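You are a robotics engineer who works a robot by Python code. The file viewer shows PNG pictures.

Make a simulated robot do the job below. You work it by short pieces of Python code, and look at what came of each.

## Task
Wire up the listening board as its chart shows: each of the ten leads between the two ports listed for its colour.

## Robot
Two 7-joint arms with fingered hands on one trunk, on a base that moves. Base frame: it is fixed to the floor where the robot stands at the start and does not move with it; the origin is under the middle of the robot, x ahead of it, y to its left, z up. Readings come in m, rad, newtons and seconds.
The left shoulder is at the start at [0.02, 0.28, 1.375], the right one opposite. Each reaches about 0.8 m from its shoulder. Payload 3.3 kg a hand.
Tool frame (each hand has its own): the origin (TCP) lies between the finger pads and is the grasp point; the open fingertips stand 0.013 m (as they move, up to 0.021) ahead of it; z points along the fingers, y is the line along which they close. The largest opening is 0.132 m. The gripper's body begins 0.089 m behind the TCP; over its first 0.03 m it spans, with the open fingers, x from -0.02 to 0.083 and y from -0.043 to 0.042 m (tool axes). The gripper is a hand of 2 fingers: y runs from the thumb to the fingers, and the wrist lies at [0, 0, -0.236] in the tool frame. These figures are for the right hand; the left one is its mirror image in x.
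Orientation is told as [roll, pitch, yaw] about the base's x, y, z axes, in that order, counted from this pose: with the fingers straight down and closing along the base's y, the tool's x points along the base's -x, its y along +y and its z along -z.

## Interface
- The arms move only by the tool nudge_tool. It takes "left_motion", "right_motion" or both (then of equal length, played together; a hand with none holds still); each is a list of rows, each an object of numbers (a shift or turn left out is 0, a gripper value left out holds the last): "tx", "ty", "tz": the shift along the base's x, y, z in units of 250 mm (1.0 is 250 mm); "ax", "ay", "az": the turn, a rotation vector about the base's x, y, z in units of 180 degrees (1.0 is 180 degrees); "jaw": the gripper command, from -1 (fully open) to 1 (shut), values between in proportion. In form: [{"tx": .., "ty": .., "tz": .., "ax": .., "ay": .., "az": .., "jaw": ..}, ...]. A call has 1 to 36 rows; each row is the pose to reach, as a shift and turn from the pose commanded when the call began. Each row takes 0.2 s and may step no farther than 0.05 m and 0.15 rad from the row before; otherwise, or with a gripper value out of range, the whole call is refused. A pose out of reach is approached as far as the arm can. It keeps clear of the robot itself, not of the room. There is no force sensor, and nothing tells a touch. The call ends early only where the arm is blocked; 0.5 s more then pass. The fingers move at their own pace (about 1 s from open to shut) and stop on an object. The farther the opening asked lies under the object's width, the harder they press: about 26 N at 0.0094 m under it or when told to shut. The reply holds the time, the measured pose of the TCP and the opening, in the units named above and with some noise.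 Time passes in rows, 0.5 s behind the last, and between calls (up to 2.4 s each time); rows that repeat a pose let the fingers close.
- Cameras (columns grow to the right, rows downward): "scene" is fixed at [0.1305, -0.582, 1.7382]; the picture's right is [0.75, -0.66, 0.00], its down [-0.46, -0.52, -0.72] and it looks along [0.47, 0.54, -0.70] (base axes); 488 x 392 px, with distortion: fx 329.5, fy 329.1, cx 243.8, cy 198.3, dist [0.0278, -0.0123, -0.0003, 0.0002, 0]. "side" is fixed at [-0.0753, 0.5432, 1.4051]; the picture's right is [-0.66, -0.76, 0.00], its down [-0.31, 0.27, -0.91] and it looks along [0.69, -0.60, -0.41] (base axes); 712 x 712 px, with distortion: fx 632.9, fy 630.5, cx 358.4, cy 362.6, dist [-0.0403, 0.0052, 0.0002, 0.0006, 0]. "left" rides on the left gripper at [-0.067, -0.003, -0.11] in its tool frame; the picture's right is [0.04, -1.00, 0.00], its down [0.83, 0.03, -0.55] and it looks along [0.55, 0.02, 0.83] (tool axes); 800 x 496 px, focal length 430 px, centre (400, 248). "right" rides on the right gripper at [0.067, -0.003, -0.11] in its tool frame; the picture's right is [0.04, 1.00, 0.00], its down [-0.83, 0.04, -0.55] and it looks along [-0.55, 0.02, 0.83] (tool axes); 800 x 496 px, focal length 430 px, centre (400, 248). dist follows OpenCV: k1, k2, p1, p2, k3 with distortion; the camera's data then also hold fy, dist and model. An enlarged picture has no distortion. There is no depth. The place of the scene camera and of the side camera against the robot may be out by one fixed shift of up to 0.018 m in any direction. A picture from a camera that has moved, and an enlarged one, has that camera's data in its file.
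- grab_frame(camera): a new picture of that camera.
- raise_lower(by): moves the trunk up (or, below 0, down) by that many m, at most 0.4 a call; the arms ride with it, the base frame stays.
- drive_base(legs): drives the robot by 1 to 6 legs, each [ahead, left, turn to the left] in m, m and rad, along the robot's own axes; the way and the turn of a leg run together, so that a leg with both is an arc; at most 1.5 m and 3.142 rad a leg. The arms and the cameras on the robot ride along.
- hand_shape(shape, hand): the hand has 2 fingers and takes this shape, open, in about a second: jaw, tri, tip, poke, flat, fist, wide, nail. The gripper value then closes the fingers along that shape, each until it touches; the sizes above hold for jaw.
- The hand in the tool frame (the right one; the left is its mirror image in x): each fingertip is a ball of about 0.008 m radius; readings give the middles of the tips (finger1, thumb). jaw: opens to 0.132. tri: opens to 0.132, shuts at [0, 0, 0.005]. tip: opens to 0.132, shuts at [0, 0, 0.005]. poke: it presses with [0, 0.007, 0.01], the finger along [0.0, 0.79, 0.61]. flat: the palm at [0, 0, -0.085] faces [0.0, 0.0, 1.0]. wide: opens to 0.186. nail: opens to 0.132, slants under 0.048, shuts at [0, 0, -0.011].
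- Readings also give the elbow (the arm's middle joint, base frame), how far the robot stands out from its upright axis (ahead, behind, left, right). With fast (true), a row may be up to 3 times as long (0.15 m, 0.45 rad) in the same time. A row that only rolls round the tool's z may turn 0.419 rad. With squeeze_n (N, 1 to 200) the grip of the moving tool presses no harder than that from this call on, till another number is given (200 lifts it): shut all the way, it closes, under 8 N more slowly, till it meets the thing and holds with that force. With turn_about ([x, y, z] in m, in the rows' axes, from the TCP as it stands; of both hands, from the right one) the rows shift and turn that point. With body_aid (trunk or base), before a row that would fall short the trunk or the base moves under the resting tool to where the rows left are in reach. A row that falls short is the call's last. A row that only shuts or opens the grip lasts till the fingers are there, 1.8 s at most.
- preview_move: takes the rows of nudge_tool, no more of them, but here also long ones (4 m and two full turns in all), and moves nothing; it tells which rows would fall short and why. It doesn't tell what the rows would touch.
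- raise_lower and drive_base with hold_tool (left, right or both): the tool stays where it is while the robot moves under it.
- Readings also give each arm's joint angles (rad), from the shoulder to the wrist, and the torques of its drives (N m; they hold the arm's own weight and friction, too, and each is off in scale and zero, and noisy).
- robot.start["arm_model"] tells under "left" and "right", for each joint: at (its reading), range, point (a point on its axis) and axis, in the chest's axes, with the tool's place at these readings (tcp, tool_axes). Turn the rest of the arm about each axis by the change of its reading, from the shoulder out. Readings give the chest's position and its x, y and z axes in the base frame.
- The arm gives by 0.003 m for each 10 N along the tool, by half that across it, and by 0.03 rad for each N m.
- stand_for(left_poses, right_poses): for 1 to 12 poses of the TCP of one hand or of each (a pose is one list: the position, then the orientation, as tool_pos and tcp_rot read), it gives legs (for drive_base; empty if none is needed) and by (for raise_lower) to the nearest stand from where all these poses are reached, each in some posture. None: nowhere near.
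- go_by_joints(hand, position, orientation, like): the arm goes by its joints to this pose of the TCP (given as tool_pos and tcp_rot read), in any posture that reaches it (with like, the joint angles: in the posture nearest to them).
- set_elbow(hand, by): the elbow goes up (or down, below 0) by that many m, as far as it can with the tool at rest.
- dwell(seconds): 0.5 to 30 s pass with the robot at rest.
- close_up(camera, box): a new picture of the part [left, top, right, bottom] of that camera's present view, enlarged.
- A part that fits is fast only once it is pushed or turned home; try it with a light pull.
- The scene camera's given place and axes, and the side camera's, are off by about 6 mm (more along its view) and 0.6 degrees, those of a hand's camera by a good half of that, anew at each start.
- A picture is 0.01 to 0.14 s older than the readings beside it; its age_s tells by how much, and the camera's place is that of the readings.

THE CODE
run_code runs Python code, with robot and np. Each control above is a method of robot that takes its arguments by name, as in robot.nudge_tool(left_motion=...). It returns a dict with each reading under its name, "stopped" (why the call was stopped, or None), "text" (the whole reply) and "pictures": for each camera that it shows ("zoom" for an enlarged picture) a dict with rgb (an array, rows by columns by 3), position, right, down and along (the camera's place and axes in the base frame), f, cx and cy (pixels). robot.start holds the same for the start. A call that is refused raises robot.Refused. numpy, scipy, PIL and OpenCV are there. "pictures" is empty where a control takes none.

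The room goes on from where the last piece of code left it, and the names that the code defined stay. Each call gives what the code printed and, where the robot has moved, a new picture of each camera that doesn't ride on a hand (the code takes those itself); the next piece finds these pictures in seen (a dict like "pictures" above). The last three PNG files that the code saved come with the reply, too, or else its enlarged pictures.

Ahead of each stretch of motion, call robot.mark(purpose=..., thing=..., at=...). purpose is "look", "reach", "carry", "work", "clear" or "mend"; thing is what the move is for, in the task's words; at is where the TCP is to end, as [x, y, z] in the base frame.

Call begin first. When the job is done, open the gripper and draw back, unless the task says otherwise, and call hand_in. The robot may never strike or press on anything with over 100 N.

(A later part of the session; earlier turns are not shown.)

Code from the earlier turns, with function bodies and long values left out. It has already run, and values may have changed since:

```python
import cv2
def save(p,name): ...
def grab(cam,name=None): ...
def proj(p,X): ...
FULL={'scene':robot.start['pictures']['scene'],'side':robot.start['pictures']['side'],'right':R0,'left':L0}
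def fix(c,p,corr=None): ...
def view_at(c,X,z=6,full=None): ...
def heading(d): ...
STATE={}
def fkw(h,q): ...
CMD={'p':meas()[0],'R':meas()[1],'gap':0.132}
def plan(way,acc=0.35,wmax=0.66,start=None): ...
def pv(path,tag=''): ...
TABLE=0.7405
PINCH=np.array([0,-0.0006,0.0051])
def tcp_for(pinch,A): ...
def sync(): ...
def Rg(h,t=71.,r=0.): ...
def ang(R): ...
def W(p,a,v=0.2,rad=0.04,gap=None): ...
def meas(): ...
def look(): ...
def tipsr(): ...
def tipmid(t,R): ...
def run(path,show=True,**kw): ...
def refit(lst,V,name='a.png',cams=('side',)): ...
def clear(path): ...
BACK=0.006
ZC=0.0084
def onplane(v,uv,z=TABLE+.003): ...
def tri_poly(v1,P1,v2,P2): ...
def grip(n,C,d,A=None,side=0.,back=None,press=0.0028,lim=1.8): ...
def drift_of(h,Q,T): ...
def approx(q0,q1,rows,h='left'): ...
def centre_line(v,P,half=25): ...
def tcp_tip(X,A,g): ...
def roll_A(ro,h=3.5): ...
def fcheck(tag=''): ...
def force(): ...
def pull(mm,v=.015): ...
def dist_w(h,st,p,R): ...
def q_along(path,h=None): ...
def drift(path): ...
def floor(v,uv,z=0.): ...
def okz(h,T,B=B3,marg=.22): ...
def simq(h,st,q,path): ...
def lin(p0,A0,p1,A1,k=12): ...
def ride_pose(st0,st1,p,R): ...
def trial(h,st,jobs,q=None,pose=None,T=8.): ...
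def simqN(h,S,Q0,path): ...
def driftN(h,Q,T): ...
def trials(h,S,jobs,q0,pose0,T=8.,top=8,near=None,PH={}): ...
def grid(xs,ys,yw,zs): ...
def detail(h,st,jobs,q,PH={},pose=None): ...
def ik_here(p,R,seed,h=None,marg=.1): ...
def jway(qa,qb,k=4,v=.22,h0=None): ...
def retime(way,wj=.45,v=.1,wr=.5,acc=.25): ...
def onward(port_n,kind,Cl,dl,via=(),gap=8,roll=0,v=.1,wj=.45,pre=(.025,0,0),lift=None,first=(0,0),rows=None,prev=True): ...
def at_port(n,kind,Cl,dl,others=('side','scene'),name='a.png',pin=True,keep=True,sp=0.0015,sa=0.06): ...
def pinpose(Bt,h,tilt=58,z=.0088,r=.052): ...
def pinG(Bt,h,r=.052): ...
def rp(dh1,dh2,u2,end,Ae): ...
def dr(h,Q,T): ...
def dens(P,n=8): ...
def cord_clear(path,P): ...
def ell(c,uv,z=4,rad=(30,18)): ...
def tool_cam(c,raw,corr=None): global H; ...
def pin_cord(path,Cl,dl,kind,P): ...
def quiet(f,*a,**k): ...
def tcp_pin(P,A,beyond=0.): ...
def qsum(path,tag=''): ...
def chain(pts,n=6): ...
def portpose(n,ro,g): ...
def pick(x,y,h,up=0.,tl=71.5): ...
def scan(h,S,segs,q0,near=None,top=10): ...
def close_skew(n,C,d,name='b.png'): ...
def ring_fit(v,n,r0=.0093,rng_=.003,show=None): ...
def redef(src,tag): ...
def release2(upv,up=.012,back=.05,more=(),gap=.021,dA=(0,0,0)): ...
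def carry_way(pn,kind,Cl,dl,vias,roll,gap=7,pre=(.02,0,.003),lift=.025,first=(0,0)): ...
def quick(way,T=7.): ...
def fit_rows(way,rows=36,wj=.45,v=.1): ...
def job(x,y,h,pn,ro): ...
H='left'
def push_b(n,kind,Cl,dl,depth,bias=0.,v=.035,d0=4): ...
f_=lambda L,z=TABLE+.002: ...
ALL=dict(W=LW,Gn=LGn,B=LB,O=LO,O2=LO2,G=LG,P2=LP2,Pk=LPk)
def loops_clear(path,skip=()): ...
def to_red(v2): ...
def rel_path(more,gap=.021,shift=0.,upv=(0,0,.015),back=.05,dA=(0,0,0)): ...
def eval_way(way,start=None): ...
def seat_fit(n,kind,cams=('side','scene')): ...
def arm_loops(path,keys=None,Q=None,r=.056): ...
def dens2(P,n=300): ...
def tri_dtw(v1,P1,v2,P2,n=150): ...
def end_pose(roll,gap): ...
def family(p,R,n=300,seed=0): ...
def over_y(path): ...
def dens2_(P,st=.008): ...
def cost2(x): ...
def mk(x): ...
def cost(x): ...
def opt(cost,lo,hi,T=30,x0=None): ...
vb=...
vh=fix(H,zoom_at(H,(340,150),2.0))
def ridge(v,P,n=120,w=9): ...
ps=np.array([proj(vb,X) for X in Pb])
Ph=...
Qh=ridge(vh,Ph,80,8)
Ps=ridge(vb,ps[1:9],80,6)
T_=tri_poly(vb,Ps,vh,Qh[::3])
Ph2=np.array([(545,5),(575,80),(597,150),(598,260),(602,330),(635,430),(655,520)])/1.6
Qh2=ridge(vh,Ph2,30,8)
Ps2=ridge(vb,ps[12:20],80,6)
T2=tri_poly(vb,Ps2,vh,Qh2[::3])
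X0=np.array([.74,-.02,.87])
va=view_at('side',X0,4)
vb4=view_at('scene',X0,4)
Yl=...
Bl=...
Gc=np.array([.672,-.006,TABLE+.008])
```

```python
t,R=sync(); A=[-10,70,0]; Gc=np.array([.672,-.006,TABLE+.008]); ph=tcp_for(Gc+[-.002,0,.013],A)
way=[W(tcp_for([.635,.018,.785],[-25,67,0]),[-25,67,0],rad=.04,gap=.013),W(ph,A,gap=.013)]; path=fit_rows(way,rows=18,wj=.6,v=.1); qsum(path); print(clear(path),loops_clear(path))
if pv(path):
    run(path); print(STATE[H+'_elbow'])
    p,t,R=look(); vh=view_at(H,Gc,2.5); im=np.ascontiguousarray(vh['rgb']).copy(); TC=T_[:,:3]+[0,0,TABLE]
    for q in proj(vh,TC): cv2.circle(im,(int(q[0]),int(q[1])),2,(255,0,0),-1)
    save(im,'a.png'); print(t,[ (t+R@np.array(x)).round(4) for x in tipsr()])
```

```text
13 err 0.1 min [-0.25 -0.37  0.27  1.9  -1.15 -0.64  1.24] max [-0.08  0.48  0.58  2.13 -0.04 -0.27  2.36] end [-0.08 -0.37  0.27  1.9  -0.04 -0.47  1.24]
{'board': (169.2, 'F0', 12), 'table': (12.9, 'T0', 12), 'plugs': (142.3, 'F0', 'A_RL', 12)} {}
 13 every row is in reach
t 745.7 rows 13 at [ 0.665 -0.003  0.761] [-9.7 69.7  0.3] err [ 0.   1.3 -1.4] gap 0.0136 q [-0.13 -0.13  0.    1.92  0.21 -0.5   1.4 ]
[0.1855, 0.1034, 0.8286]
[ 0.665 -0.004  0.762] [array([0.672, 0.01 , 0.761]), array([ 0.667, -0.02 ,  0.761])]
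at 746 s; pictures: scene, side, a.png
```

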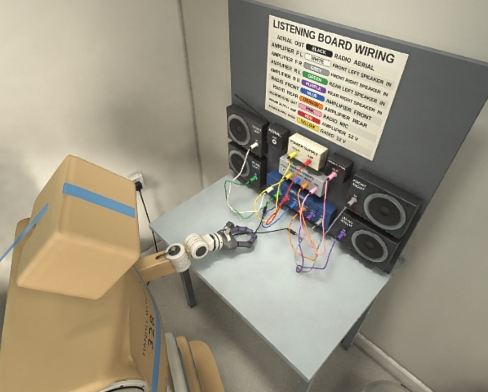

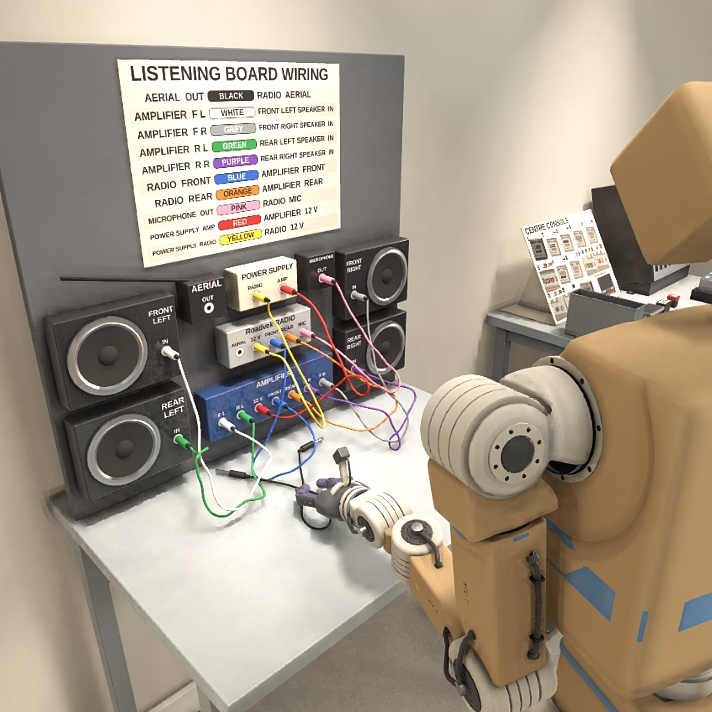

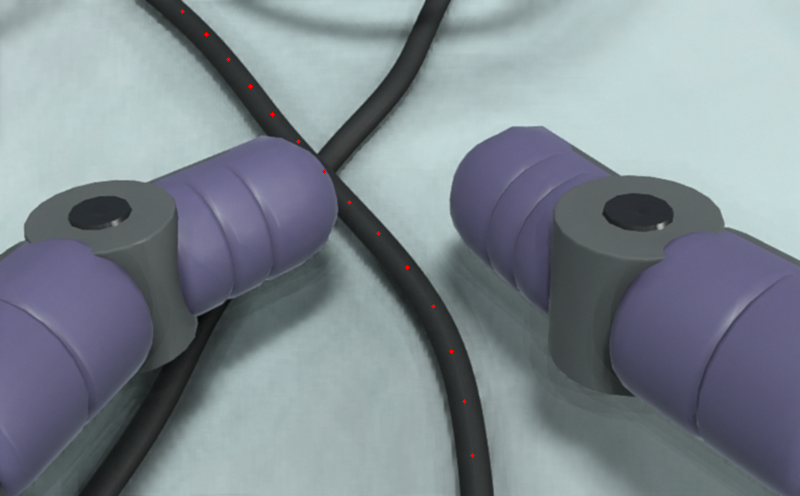

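```python
t,R=sync(); A=[-10,70,0]; Gc=np.array([.672,-.0063,TABLE+.008-.0009]); p1=tcp_for(Gc,A); g=.0095
path=plan([W(p1+[0,0,.004],A,v=.04,rad=.002,gap=g),W(p1,A,v=.02)]); run(path)
p,t,R=look(); vh=view_at(H,Gc,2.5); im=np.ascontiguousarray(vh['rgb']).copy()
for q in proj(vh,TC): cv2.circle(im,(int(q[0]),int(q[1])),2,(255,0,0),-1)
save(im,'a.png'); print([((t+R@np.array(x)-[0,0,TABLE])*1000).round(1) for x in tipsr()],((tipmid(*meas())-[0,0,TABLE])*1000).round(1))
FULL['side']=grab('side'); save(view_at('side',Gc,6)['rgb'],'b.png')
```

```text
t 746.7 rows 3 at [ 0.668 -0.004  0.75 ] [-9.9 70.1  0. ] err [0.9 0.6 1.9] gap 0.0084 q [-0.12 -0.12  0.01  1.86  0.19 -0.44  1.43]
[array([676.2,   5.4,   8.2]), array([672.3, -19.1,   9. ])] [673.3  -5.7   9.1]
at 747 s; pictures: scene, side, a.png, b.png
```

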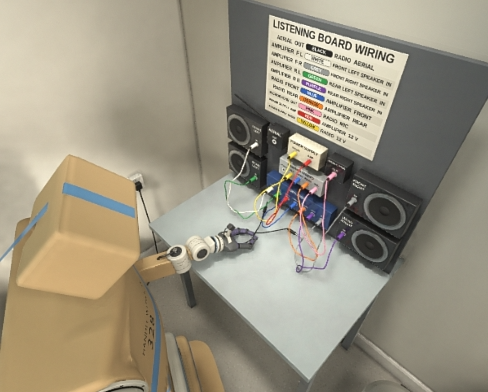

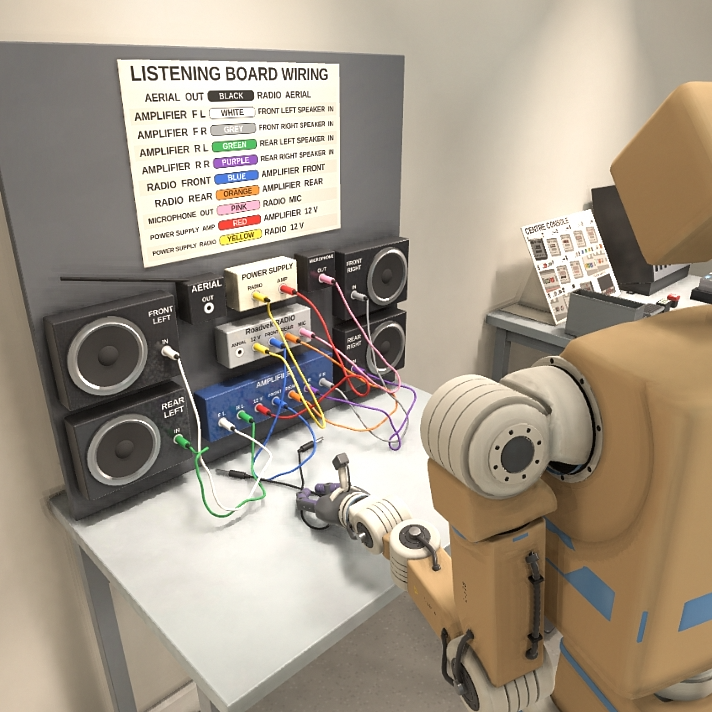

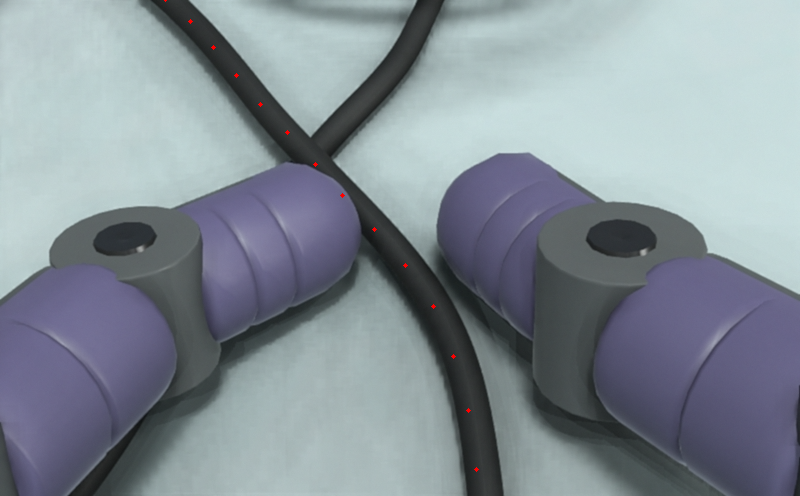

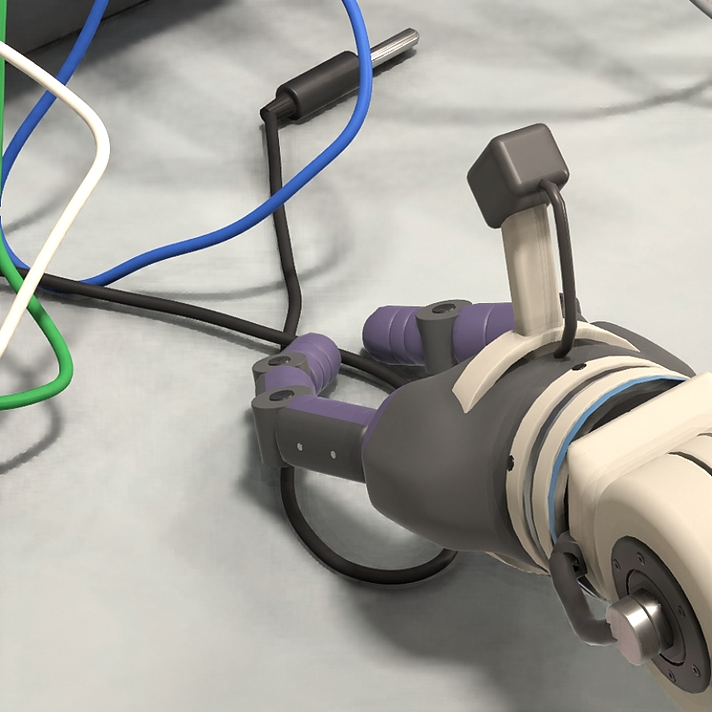

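```python
run([(CMD['p'],CMD['R'],0.0)]*3,squeeze_n=6.5)
p,t,R=look(); vh=view_at(H,Gc,3.2); save(vh['rgb'],'a.png'); print(STATE[H+'_fingertips'],[((t+R@np.array(x)-[0,0,TABLE])*1000).round(1) for x in tipsr()])
FULL['side']=grab('side'); save(view_at('side',Gc,6)['rgb'],'b.png')
```

```text
t 747.8 rows 3 at [ 0.668 -0.004  0.75 ] [-9.9 70.1  0. ] err [0.9 0.9 2. ] gap 0.0 q [-0.12 -0.12  0.01  1.86  0.19 -0.44  1.43]
[[0.0004, 0.0089, 0.0076], [-0.0005, -0.0058, 0.0056]] [array([677.6,   2.3,   7.2]), array([673.5, -11.9,   8.7])]
at 748 s; pictures: scene, side, a.png, b.png
```

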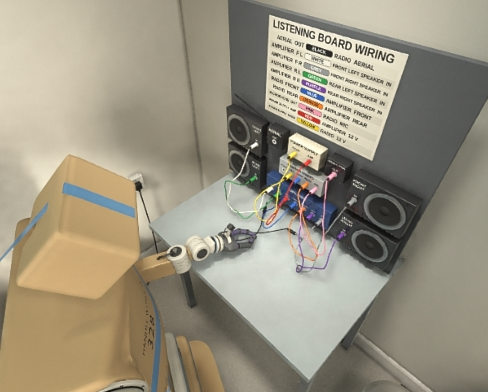

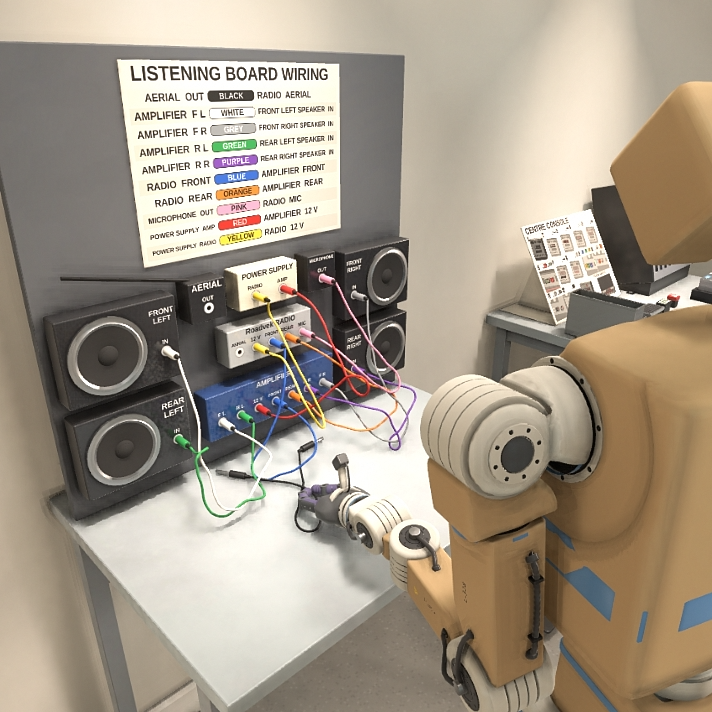

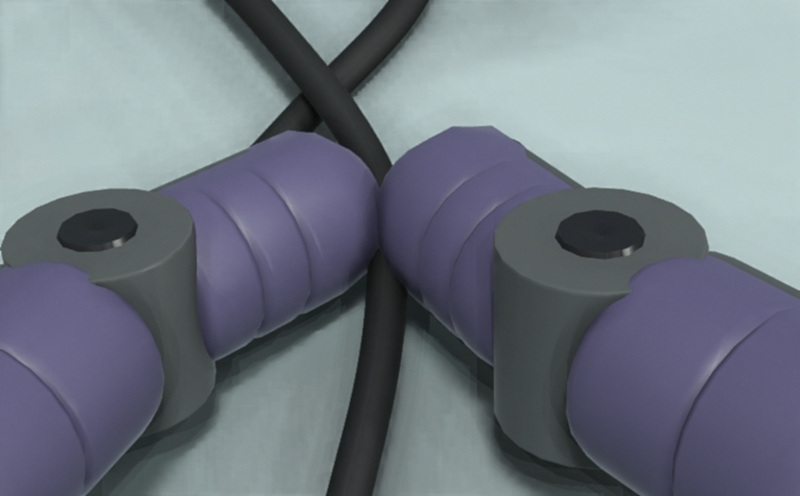

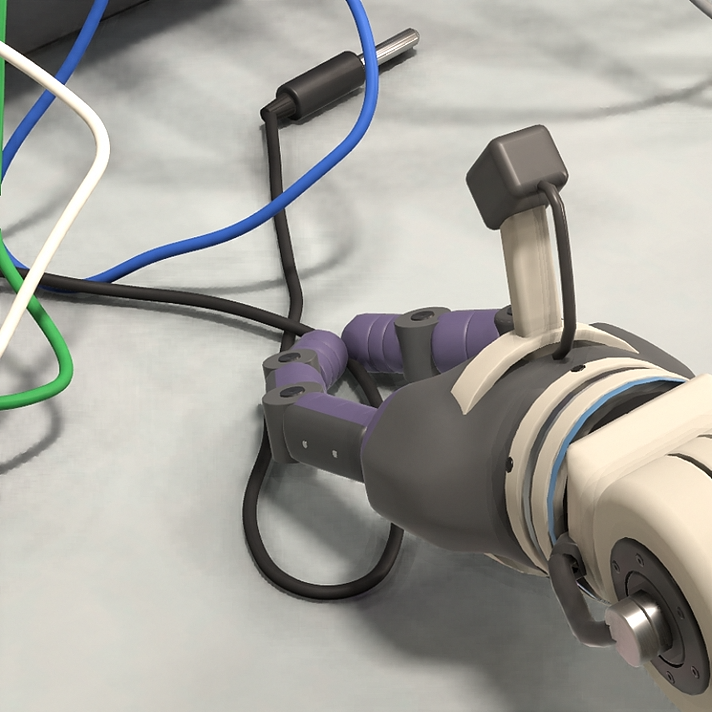

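```python
A=ang(CMD['R']); path=plan([W(CMD['p']+[0,.001,.005],A,v=.02,rad=.002),W(CMD['p']+[-.004,.006,.013],A,v=.03)]); run(path)
p,t,R=look(); G=tipmid(t,R); vh=view_at(H,G,2.2); save(vh['rgb'],'a.png'); print(STATE[H+'_fingertips'])
FULL['side']=grab('side'); save(view_at('side',Gc,6)['rgb'],'b.png')
```

```text
t 748.9 rows 4 at [0.663 0.001 0.763] [-9.9 70.1  0. ] err [ 0.1 -0.4  1.4] gap 0.0 q [-0.14 -0.12  0.01  1.93  0.19 -0.49  1.42]
[[0.0004, 0.0089, 0.0076], [-0.0005, -0.0058, 0.0056]]
at 749 s; pictures: scene, side, a.png, b.png
```

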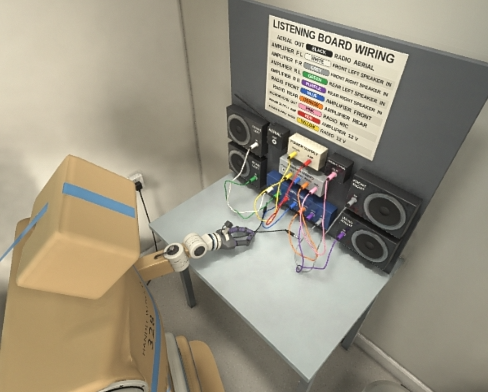

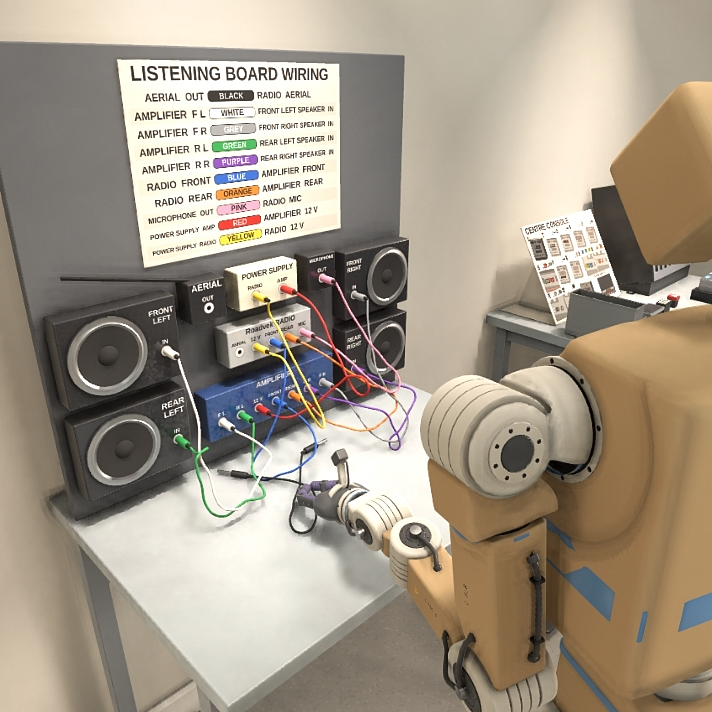

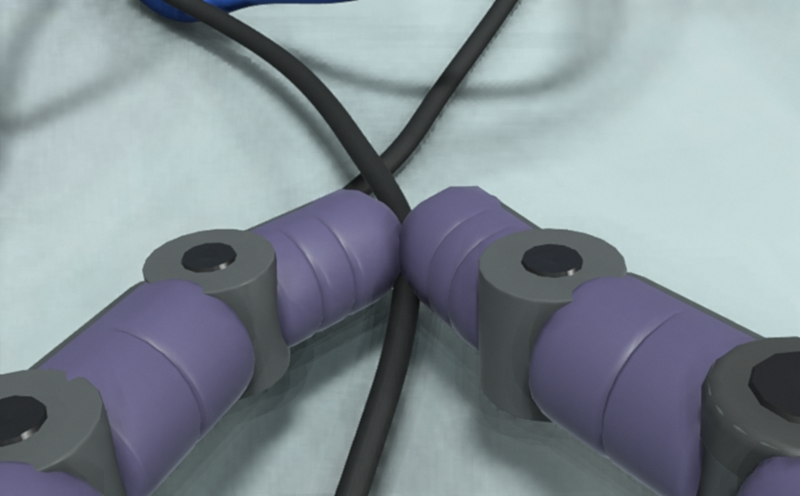

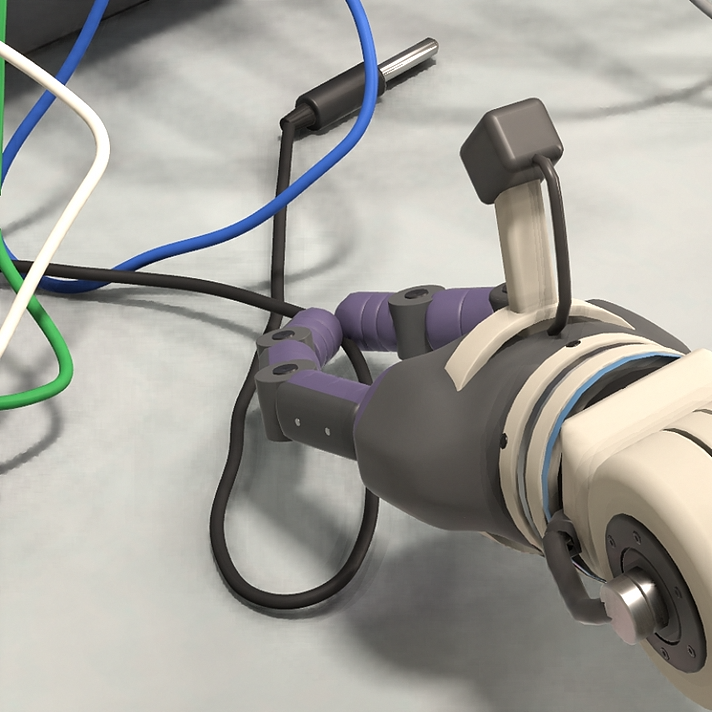

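```python
lo=np.array([-35,55,-15, -65,45,-20, .775]); hi=np.array([-8,80,15, -25,85,20, .81])
def mk(x): return [W(tcp_for([.635,.035,.78],x[0:3]),x[0:3],rad=.04),W(tcp_for([.505,.05,x[6]],x[3:6]),x[3:6])]
def cost(x):
    dd,m,e,T,path=quick(mk(x),T=4.); Q=q_along(path[::2]); q4=Q[:,3].max()
    c=T*.3+e*500+max(0,.1-m)*10+max(0,q4-2.36)*10+max(0,dd[0]+.03)*20+abs(x[3]+10)*.02+abs(x[5])*.01
    return c,(dd,round(m,2),round(e*1000,1),round(T,1),Q[-1].round(2))
xb=opt(cost,lo,hi,15); path=fit_rows(mk(xb),rows=24,wj=.45,v=.07); qsum(path); print(drift(path),clear(path),loops_clear(path)); pv(path)
```

```text
123
1.56 ((-0.03, 0.031), np.float64(0.11), np.float64(0.0), np.float64(3.0), array([-0.62,  0.51,  0.38,  2.36, -0.66, -0.41,  2.51])) [-32.29  72.87  -1.01 -35.89  56.72 -11.22   0.78]
1.57 ((-0.029, 0.027), np.float64(0.11), np.float64(0.0), np.float64(2.8), array([-0.62,  0.49,  0.35,  2.37, -0.62, -0.45,  2.48])) [-26.6   71.68  -1.01 -34.43  56.72 -11.22   0.78]
 19 err 0.4 min [-0.67 -0.12  0.01  1.93 -0.68 -0.5   1.42] max [-0.14  0.55  0.39  2.4   0.19 -0.34  2.57] end [-0.67  0.55  0.39  2.4  -0.68 -0.4   2.57]
(-0.033, 0.036, array([-0.67,  0.55,  0.39,  2.4 , -0.68, -0.4 ,  2.57])) {'board': (172.6, 'F0', 0), 'table': (13.8, 'T0', 0), 'plugs': (144.8, 'F0', 'A_RL', 0)} {}
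 19 every row is in reach
at 749 s; pictures: scene, side
```

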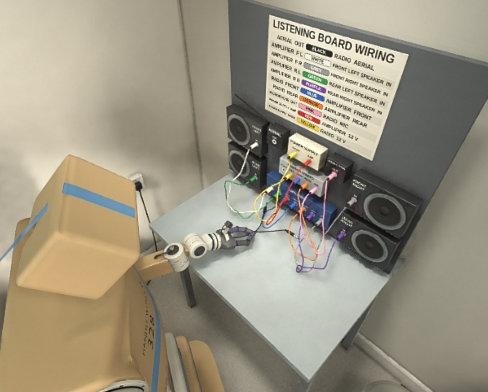

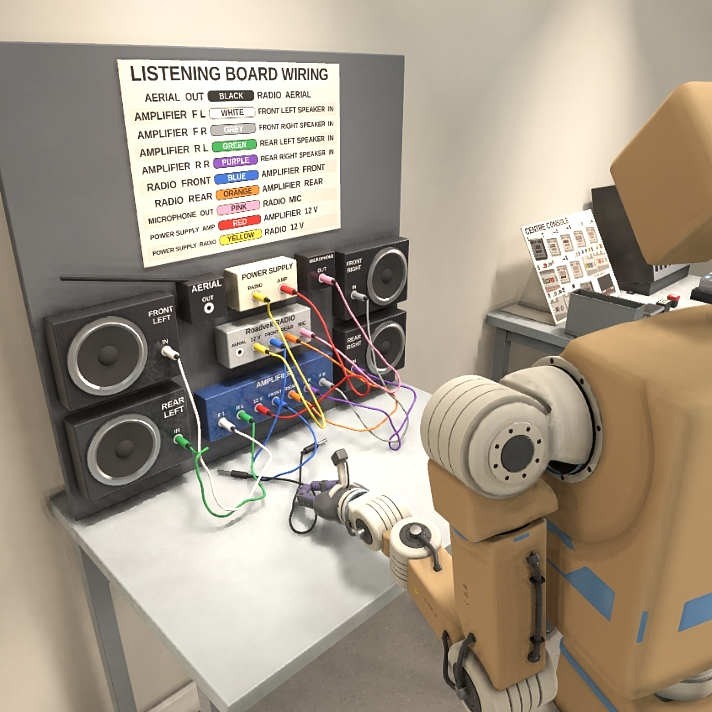

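```python
robot.mark(purpose='mend',thing='black lead, drawn out by its cord',at=[float(v) for v in path[-1][0]]); run(path)
for c in ('side','scene'): FULL[c]=grab(c)
p,t,R=look(); save(p['rgb'],'a.png'); print(STATE[H+'_fingertips'],STATE[H+'_elbow'])
vb=view_at('scene',np.array([.62,-.0,.76]),3.5); va=view_at('side',np.array([.63,.0,.76]),3.5); save(np.hstack([va['rgb'],cv2.resize(vb['rgb'],(886,712))]),'b.png')
```

```text
t 753.6 rows 19 at [0.502 0.055 0.786] [-35.7  56.8 -11.2] err [-0.6  2.   1.3] gap 0.0 q [-0.7   0.55  0.41  2.41 -0.66 -0.39  2.57]
[[-0.0003, 0.0074, 0.0065], [-0.0005, -0.0058, 0.0056]] [0.1366, 0.3345, 0.9239]
at 754 s; pictures: scene, side, a.png, b.png
```

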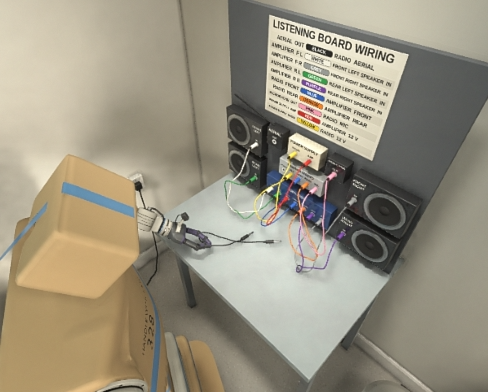

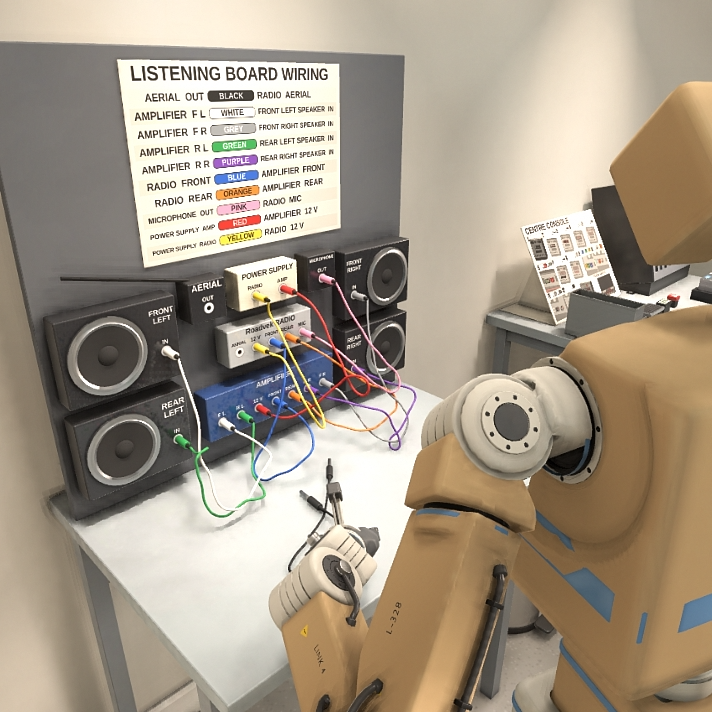

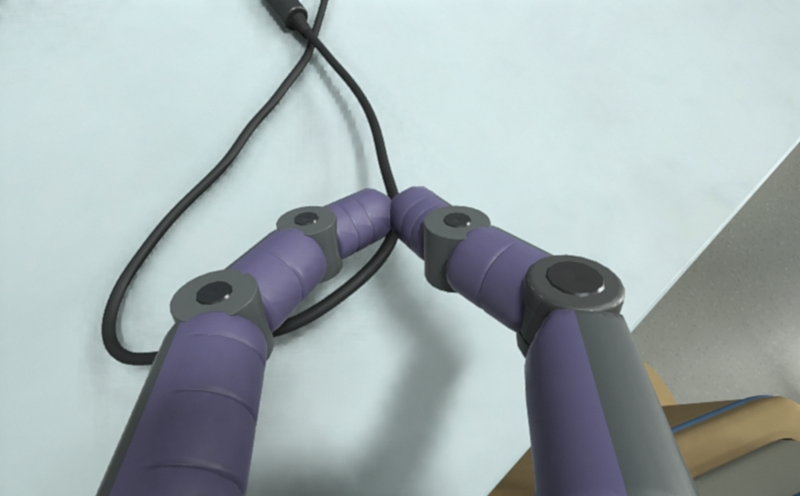

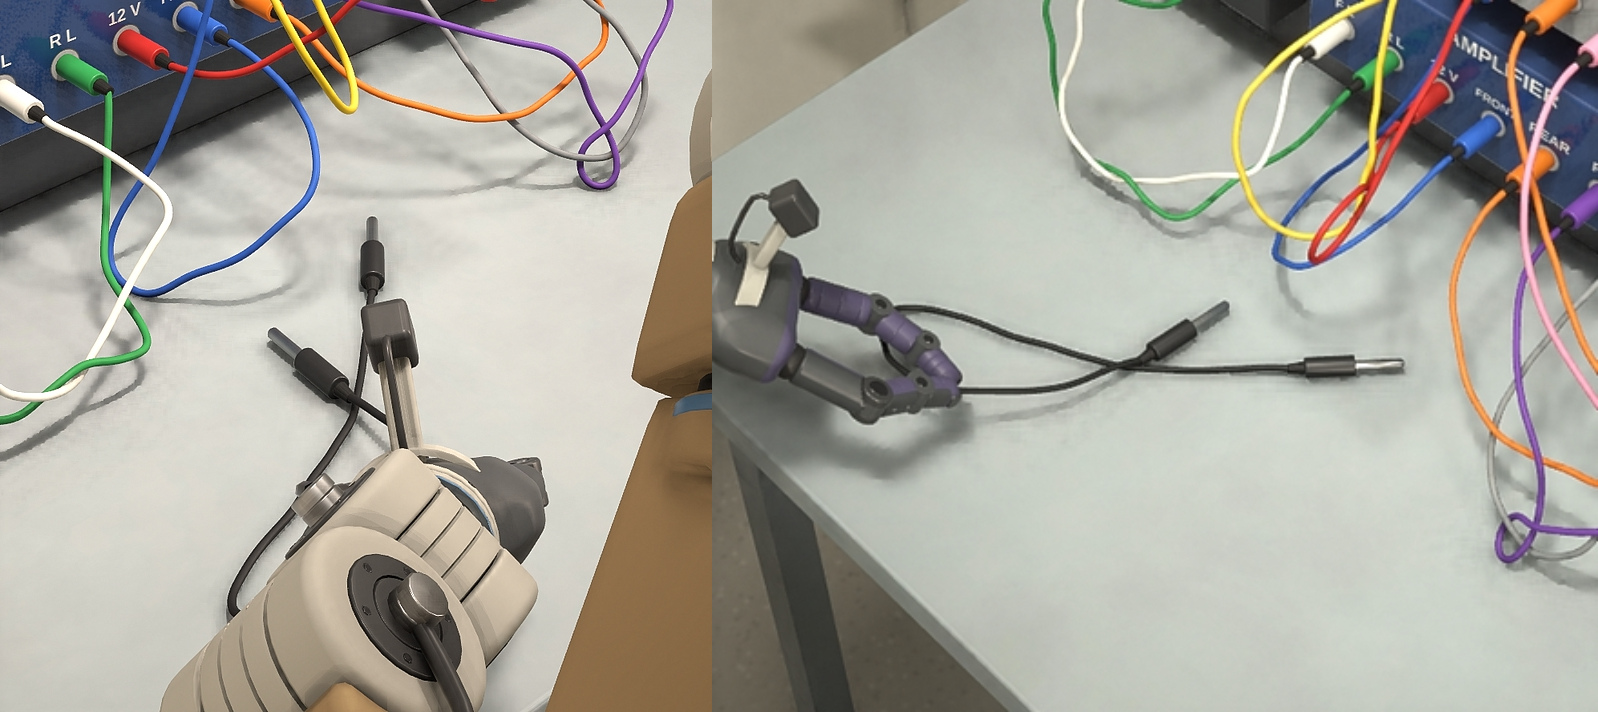

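```python
sc=488/886
refit([('black1',((1175-712)*sc,338*sc),((1228-712)*sc,305*sc)),('black2',((1330-712)*sc,367*sc),((1403-712)*sc,365*sc))],vb,cams=('scene','side'),name='a.png')
vhf=fix(H,FULL[H]); tr=[(322,0),(310,50),(280,95),(250,130),(225,165),(180,210),(140,255),(115,300),(110,340),(125,357),(155,358)]
print(np.array([onplane(vhf,q,TABLE+.002) for q in tr]).round(3)); print('edge',onplane(vhf,(800,142),TABLE).round(3),onplane(vhf,(490,494),TABLE).round(3)); print(tipmid(t,R))
vh=view_at(H,tipmid(t,R),4); save(vh['rgb'],'b.png')
```

```text
black1 C [0.644 0.012 0.746] head -1.8 pitch 0.2 inl [91, 99]/[143, 142] med [0.099, 0.092] off face 0.198
black2 C [ 0.701 -0.066  0.746] head -38.1 pitch 0.0 inl [73, 86]/[134, 125] med [0.1, 0.053] off face 0.146
[[ 0.639 -0.008  0.742]
 [ 0.613  0.016  0.742]
 [ 0.596  0.042  0.742]
 [ 0.585  0.063  0.742]
 [ 0.575  0.08   0.742]
 [ 0.566  0.103  0.742]
 [ 0.556  0.122  0.742]
 [ 0.545  0.136  0.742]
 [ 0.533  0.142  0.742]
 [ 0.526  0.141  0.742]
 [ 0.52   0.134  0.742]]
edge [ 0.436 -0.188  0.74 ] [0.42  0.069 0.74 ]
[0.507 0.052 0.781]
at 754 s; pictures: a.png, b.png
```

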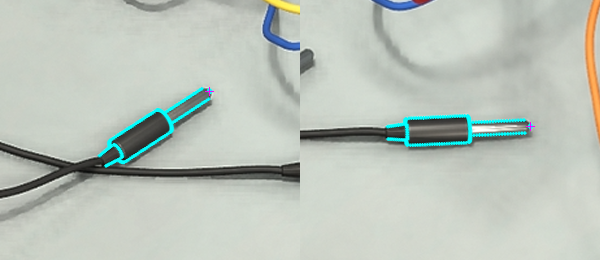

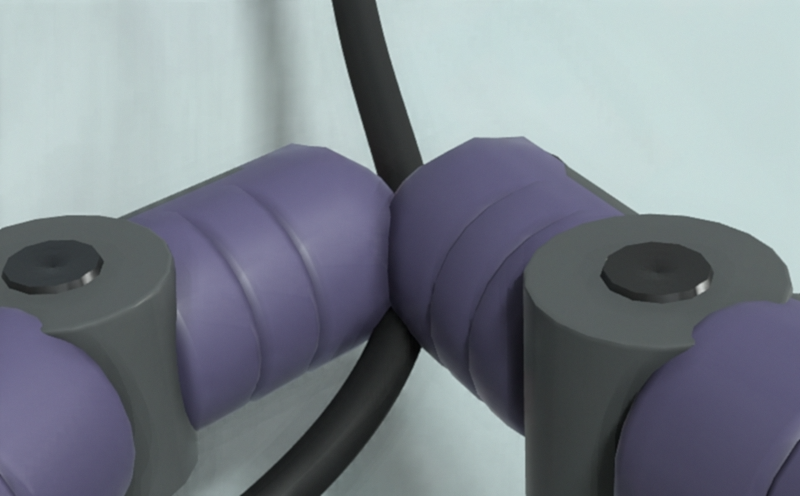

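```python
lo=np.array([-60,30,-35, .02]); hi=np.array([-20,65,10, .07])
def mk(x): return [W(tcp_for([.437,x[3],.772],x[0:3]),x[0:3])]
def cost(x):
    dd,m,e,T,path=quick(mk(x),T=3.); Q=q_along(path); q4=Q[:,3].max(); R_=Rg(*x[:3]); hc=heading(R_@np.array([-.34,0,.94])); tb=clear(path)['table'][0]
    c=T*.3+e*500+max(0,.05-m)*10+max(0,q4-2.42)*20+max(0,dd[0]+.0)*20+abs(hc+25)*.04+abs(x[2])*.005+x[3]*5+max(0,8-tb)*.2
    return c,(dd,round(m,2),round(e*1000,1),round(T,1),round(hc),tb,Q[-1].round(2))
xb=opt(cost,lo,hi,12); path=fit_rows(mk(xb),rows=14,wj=.45,v=.06); qsum(path); print(drift(path),clear(path)); ok=pv(path)
```

```text
89
1.19 ((0.017, 0.004), np.float64(0.1), np.float64(0.1), np.float64(1.2), -25, 9.8, array([-0.96,  0.15,  0.35,  2.38, -0.49, -0.11,  2.53])) [-20.    60.85 -35.     0.05]
1.19 ((0.017, 0.004), np.float64(0.1), np.float64(0.1), np.float64(1.2), -25, 9.8, array([-0.96,  0.15,  0.35,  2.38, -0.49, -0.11,  2.53])) [-20.    60.85 -35.     0.05]
 8 err 0.2 min [-0.96  0.15  0.35  2.38 -0.66 -0.39  2.53] max [-0.7   0.55  0.41  2.41 -0.49 -0.11  2.57] end [-0.96  0.15  0.35  2.38 -0.49 -0.11  2.53]
(0.036, 0.008, array([-0.96,  0.15,  0.35,  2.38, -0.49, -0.11,  2.53])) {'board': (317.5, 'F0', 0), 'table': (9.8, 'F0', 7), 'plugs': (284.6, 'F0', 'A_FL', 0)}
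 8 every row is in reach
at 754 s; pictures: scene, side
```

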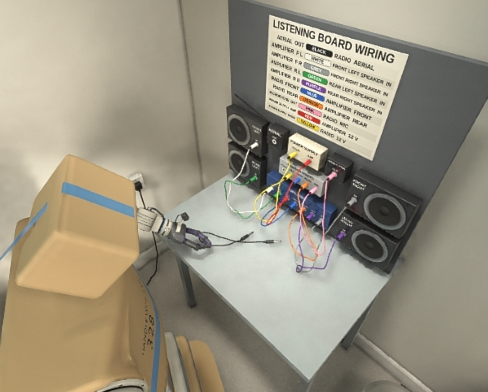

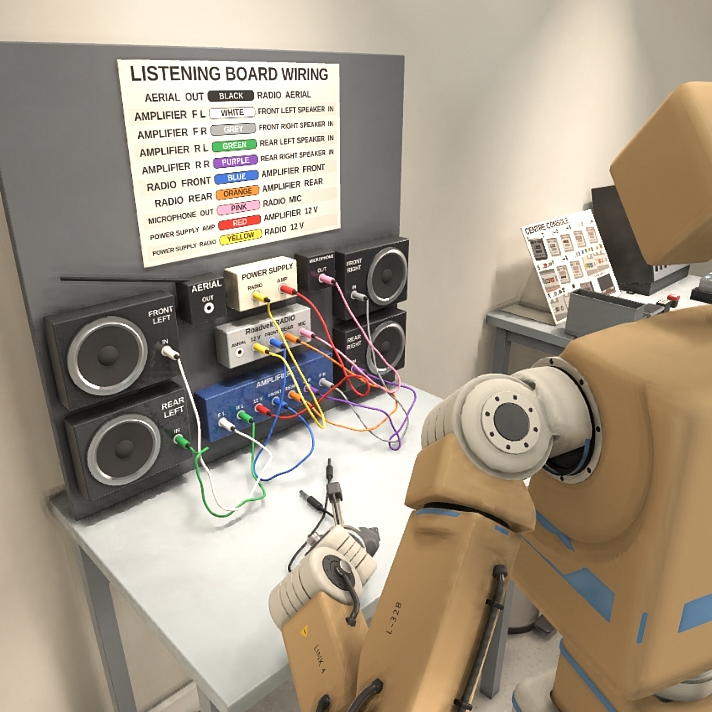

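```python
x=np.array([-29,60,-22,.055]); print(cost(x)); path=fit_rows(mk(x),rows=14,wj=.35,v=.05); qsum(path); print(drift(path),clear(path))
if pv(path):
    run(path)
    for c in ('side','scene'): FULL[c]=grab(c)
    p,t,R=look(); save(p['rgb'],'a.png'); print(STATE[H+'_fingertips'],STATE[H+'_elbow'])
    vb=view_at('scene',np.array([.58,-.0,.76]),3.5); va=view_at('side',np.array([.60,.0,.76]),3.5); save(np.hstack([va['rgb'],cv2.resize(vb['rgb'],(886,712))]),'b.png')
```

```text
(np.float64(1.3246381008277814), ((0.011, 0.003), np.float64(0.09), np.float64(0.0), np.float64(1.0), -33, 17.2, array([-0.95,  0.26,  0.41,  2.42, -0.55, -0.18,  2.41])))
 8 err 0.2 min [-0.95  0.26  0.4   2.4  -0.66 -0.39  2.42] max [-0.7   0.55  0.41  2.43 -0.55 -0.18  2.57] end [-0.95  0.26  0.41  2.42 -0.55 -0.18  2.42]
(0.022, 0.007, array([-0.95,  0.26,  0.41,  2.42, -0.55, -0.18,  2.42])) {'board': (317.4, 'F0', 0), 'table': (17.2, 'F0', 7), 'plugs': (284.5, 'F0', 'A_FL', 0)}
 8 every row is in reach
t 756.1 rows 8 at [0.434 0.06  0.775] [-29.1  60.  -21.8] err [0.4 1.8 0.8] gap 0.0 q [-0.97  0.26  0.42  2.43 -0.55 -0.16  2.41]
[[-0.0003, 0.0074, 0.0065], [-0.0005, -0.0058, 0.0056]] [0.0385, 0.2877, 0.9489]
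at 756 s; pictures: scene, side, a.png, b.png
```

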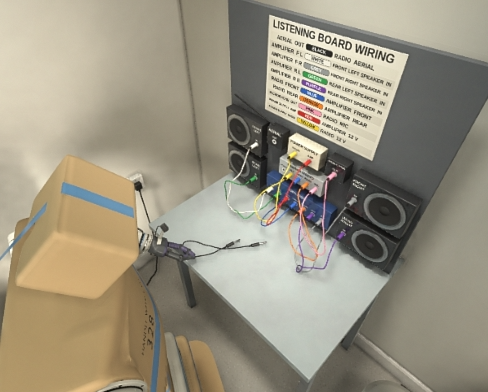

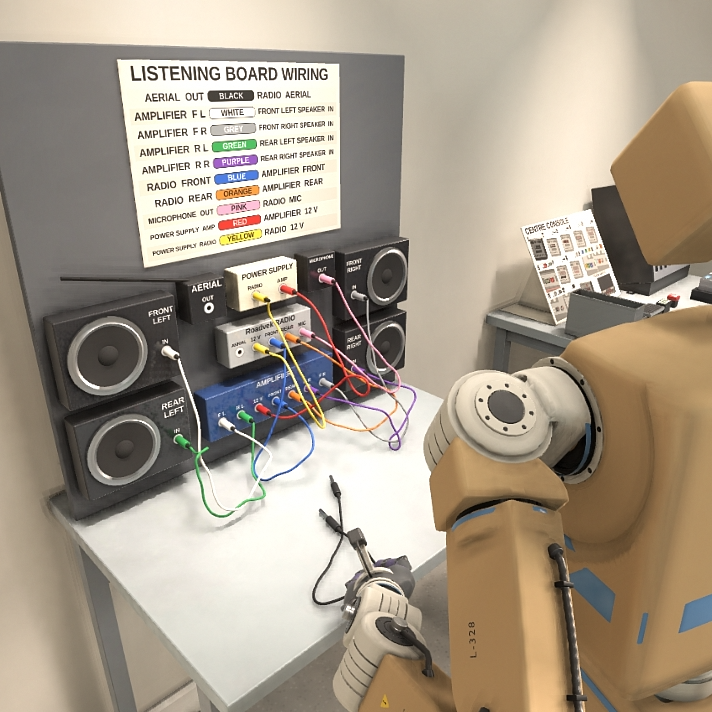

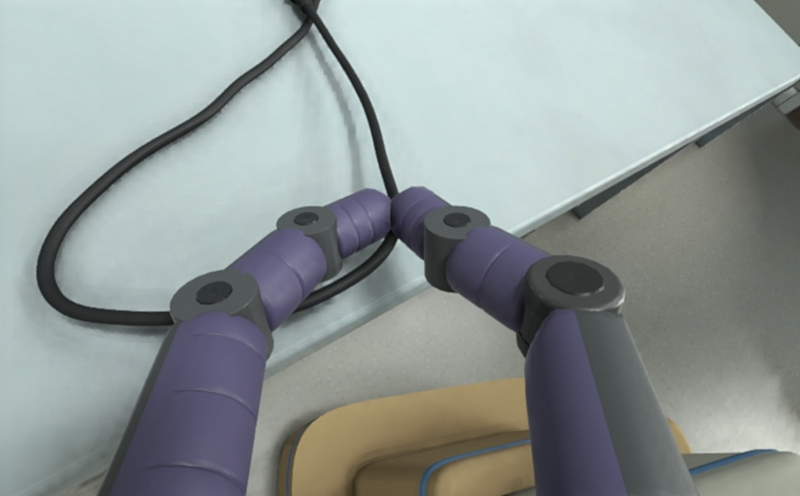

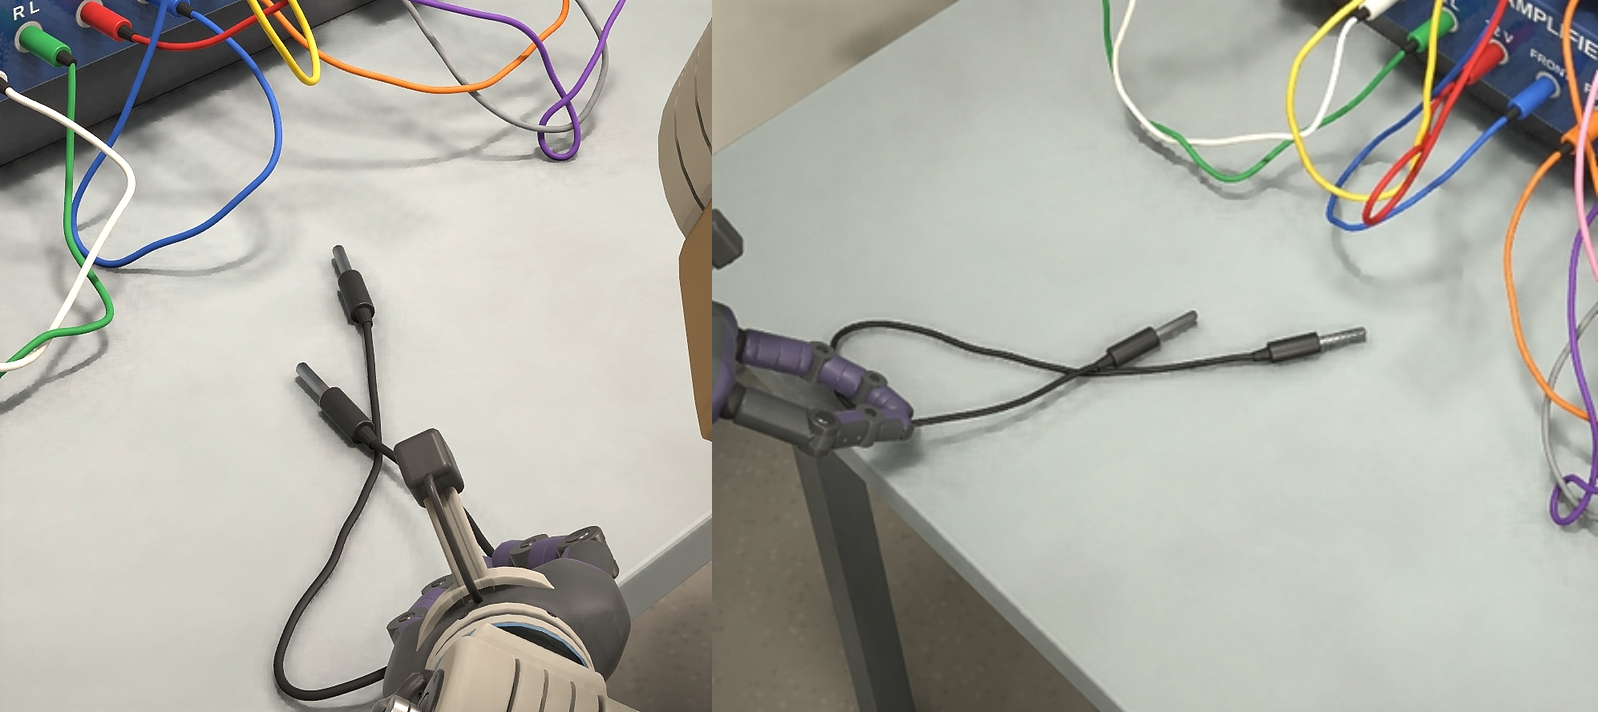

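```python
A=[-24,60,-16]; way=[W(tcp_for([.447,.105,.766],A),A)]; path=fit_rows(way,rows=12,wj=.35,v=.05); qsum(path); print(drift(path),clear(path)); ok=pv(path)
if not ok:
    A=[-29,60,-22]; way=[W(tcp_for([.447,.105,.768],A),A)]; path=fit_rows(way,rows=12,wj=.35,v=.05); qsum(path); ok=pv(path)
if ok:
    run(path)
    for c in ('side','scene'): FULL[c]=grab(c)
    p,t,R=look(); save(p['rgb'],'a.png'); print(STATE[H+'_fingertips'],STATE[H+'_elbow'])
    vb=view_at('scene',np.array([.56,.03,.76]),4); va=view_at('side',np.array([.58,.03,.76]),4); save(np.hstack([va['rgb'],cv2.resize(vb['rgb'],(886,712))]),'b.png')
```

```text
6 err 0.1 min [-1.    0.23  0.42  2.38 -0.55 -0.17  2.34] max [-0.96  0.26  0.49  2.43 -0.49 -0.14  2.41] end [-1.    0.23  0.49  2.38 -0.49 -0.14  2.34]
(0.001, 0.006, array([-1.  ,  0.23,  0.49,  2.38, -0.49, -0.14,  2.34])) {'board': (372.0, 'F0', 5), 'table': (14.4, 'F0', 5), 'plugs': (341.4, 'F0', 'S_RL', 5)}
 6 every row is in reach
t 758.0 rows 6 at [0.444 0.109 0.769] [-23.9  60.4 -15.7] err [0.5 0.9 1. ] gap 0.0 q [-1.02  0.22  0.49  2.39 -0.48 -0.13  2.33]
[[-0.0003, 0.0074, 0.0065], [-0.0005, -0.0058, 0.0056]] [0.0226, 0.2801, 0.9632]
at 759 s; pictures: scene, side, a.png, b.png
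```

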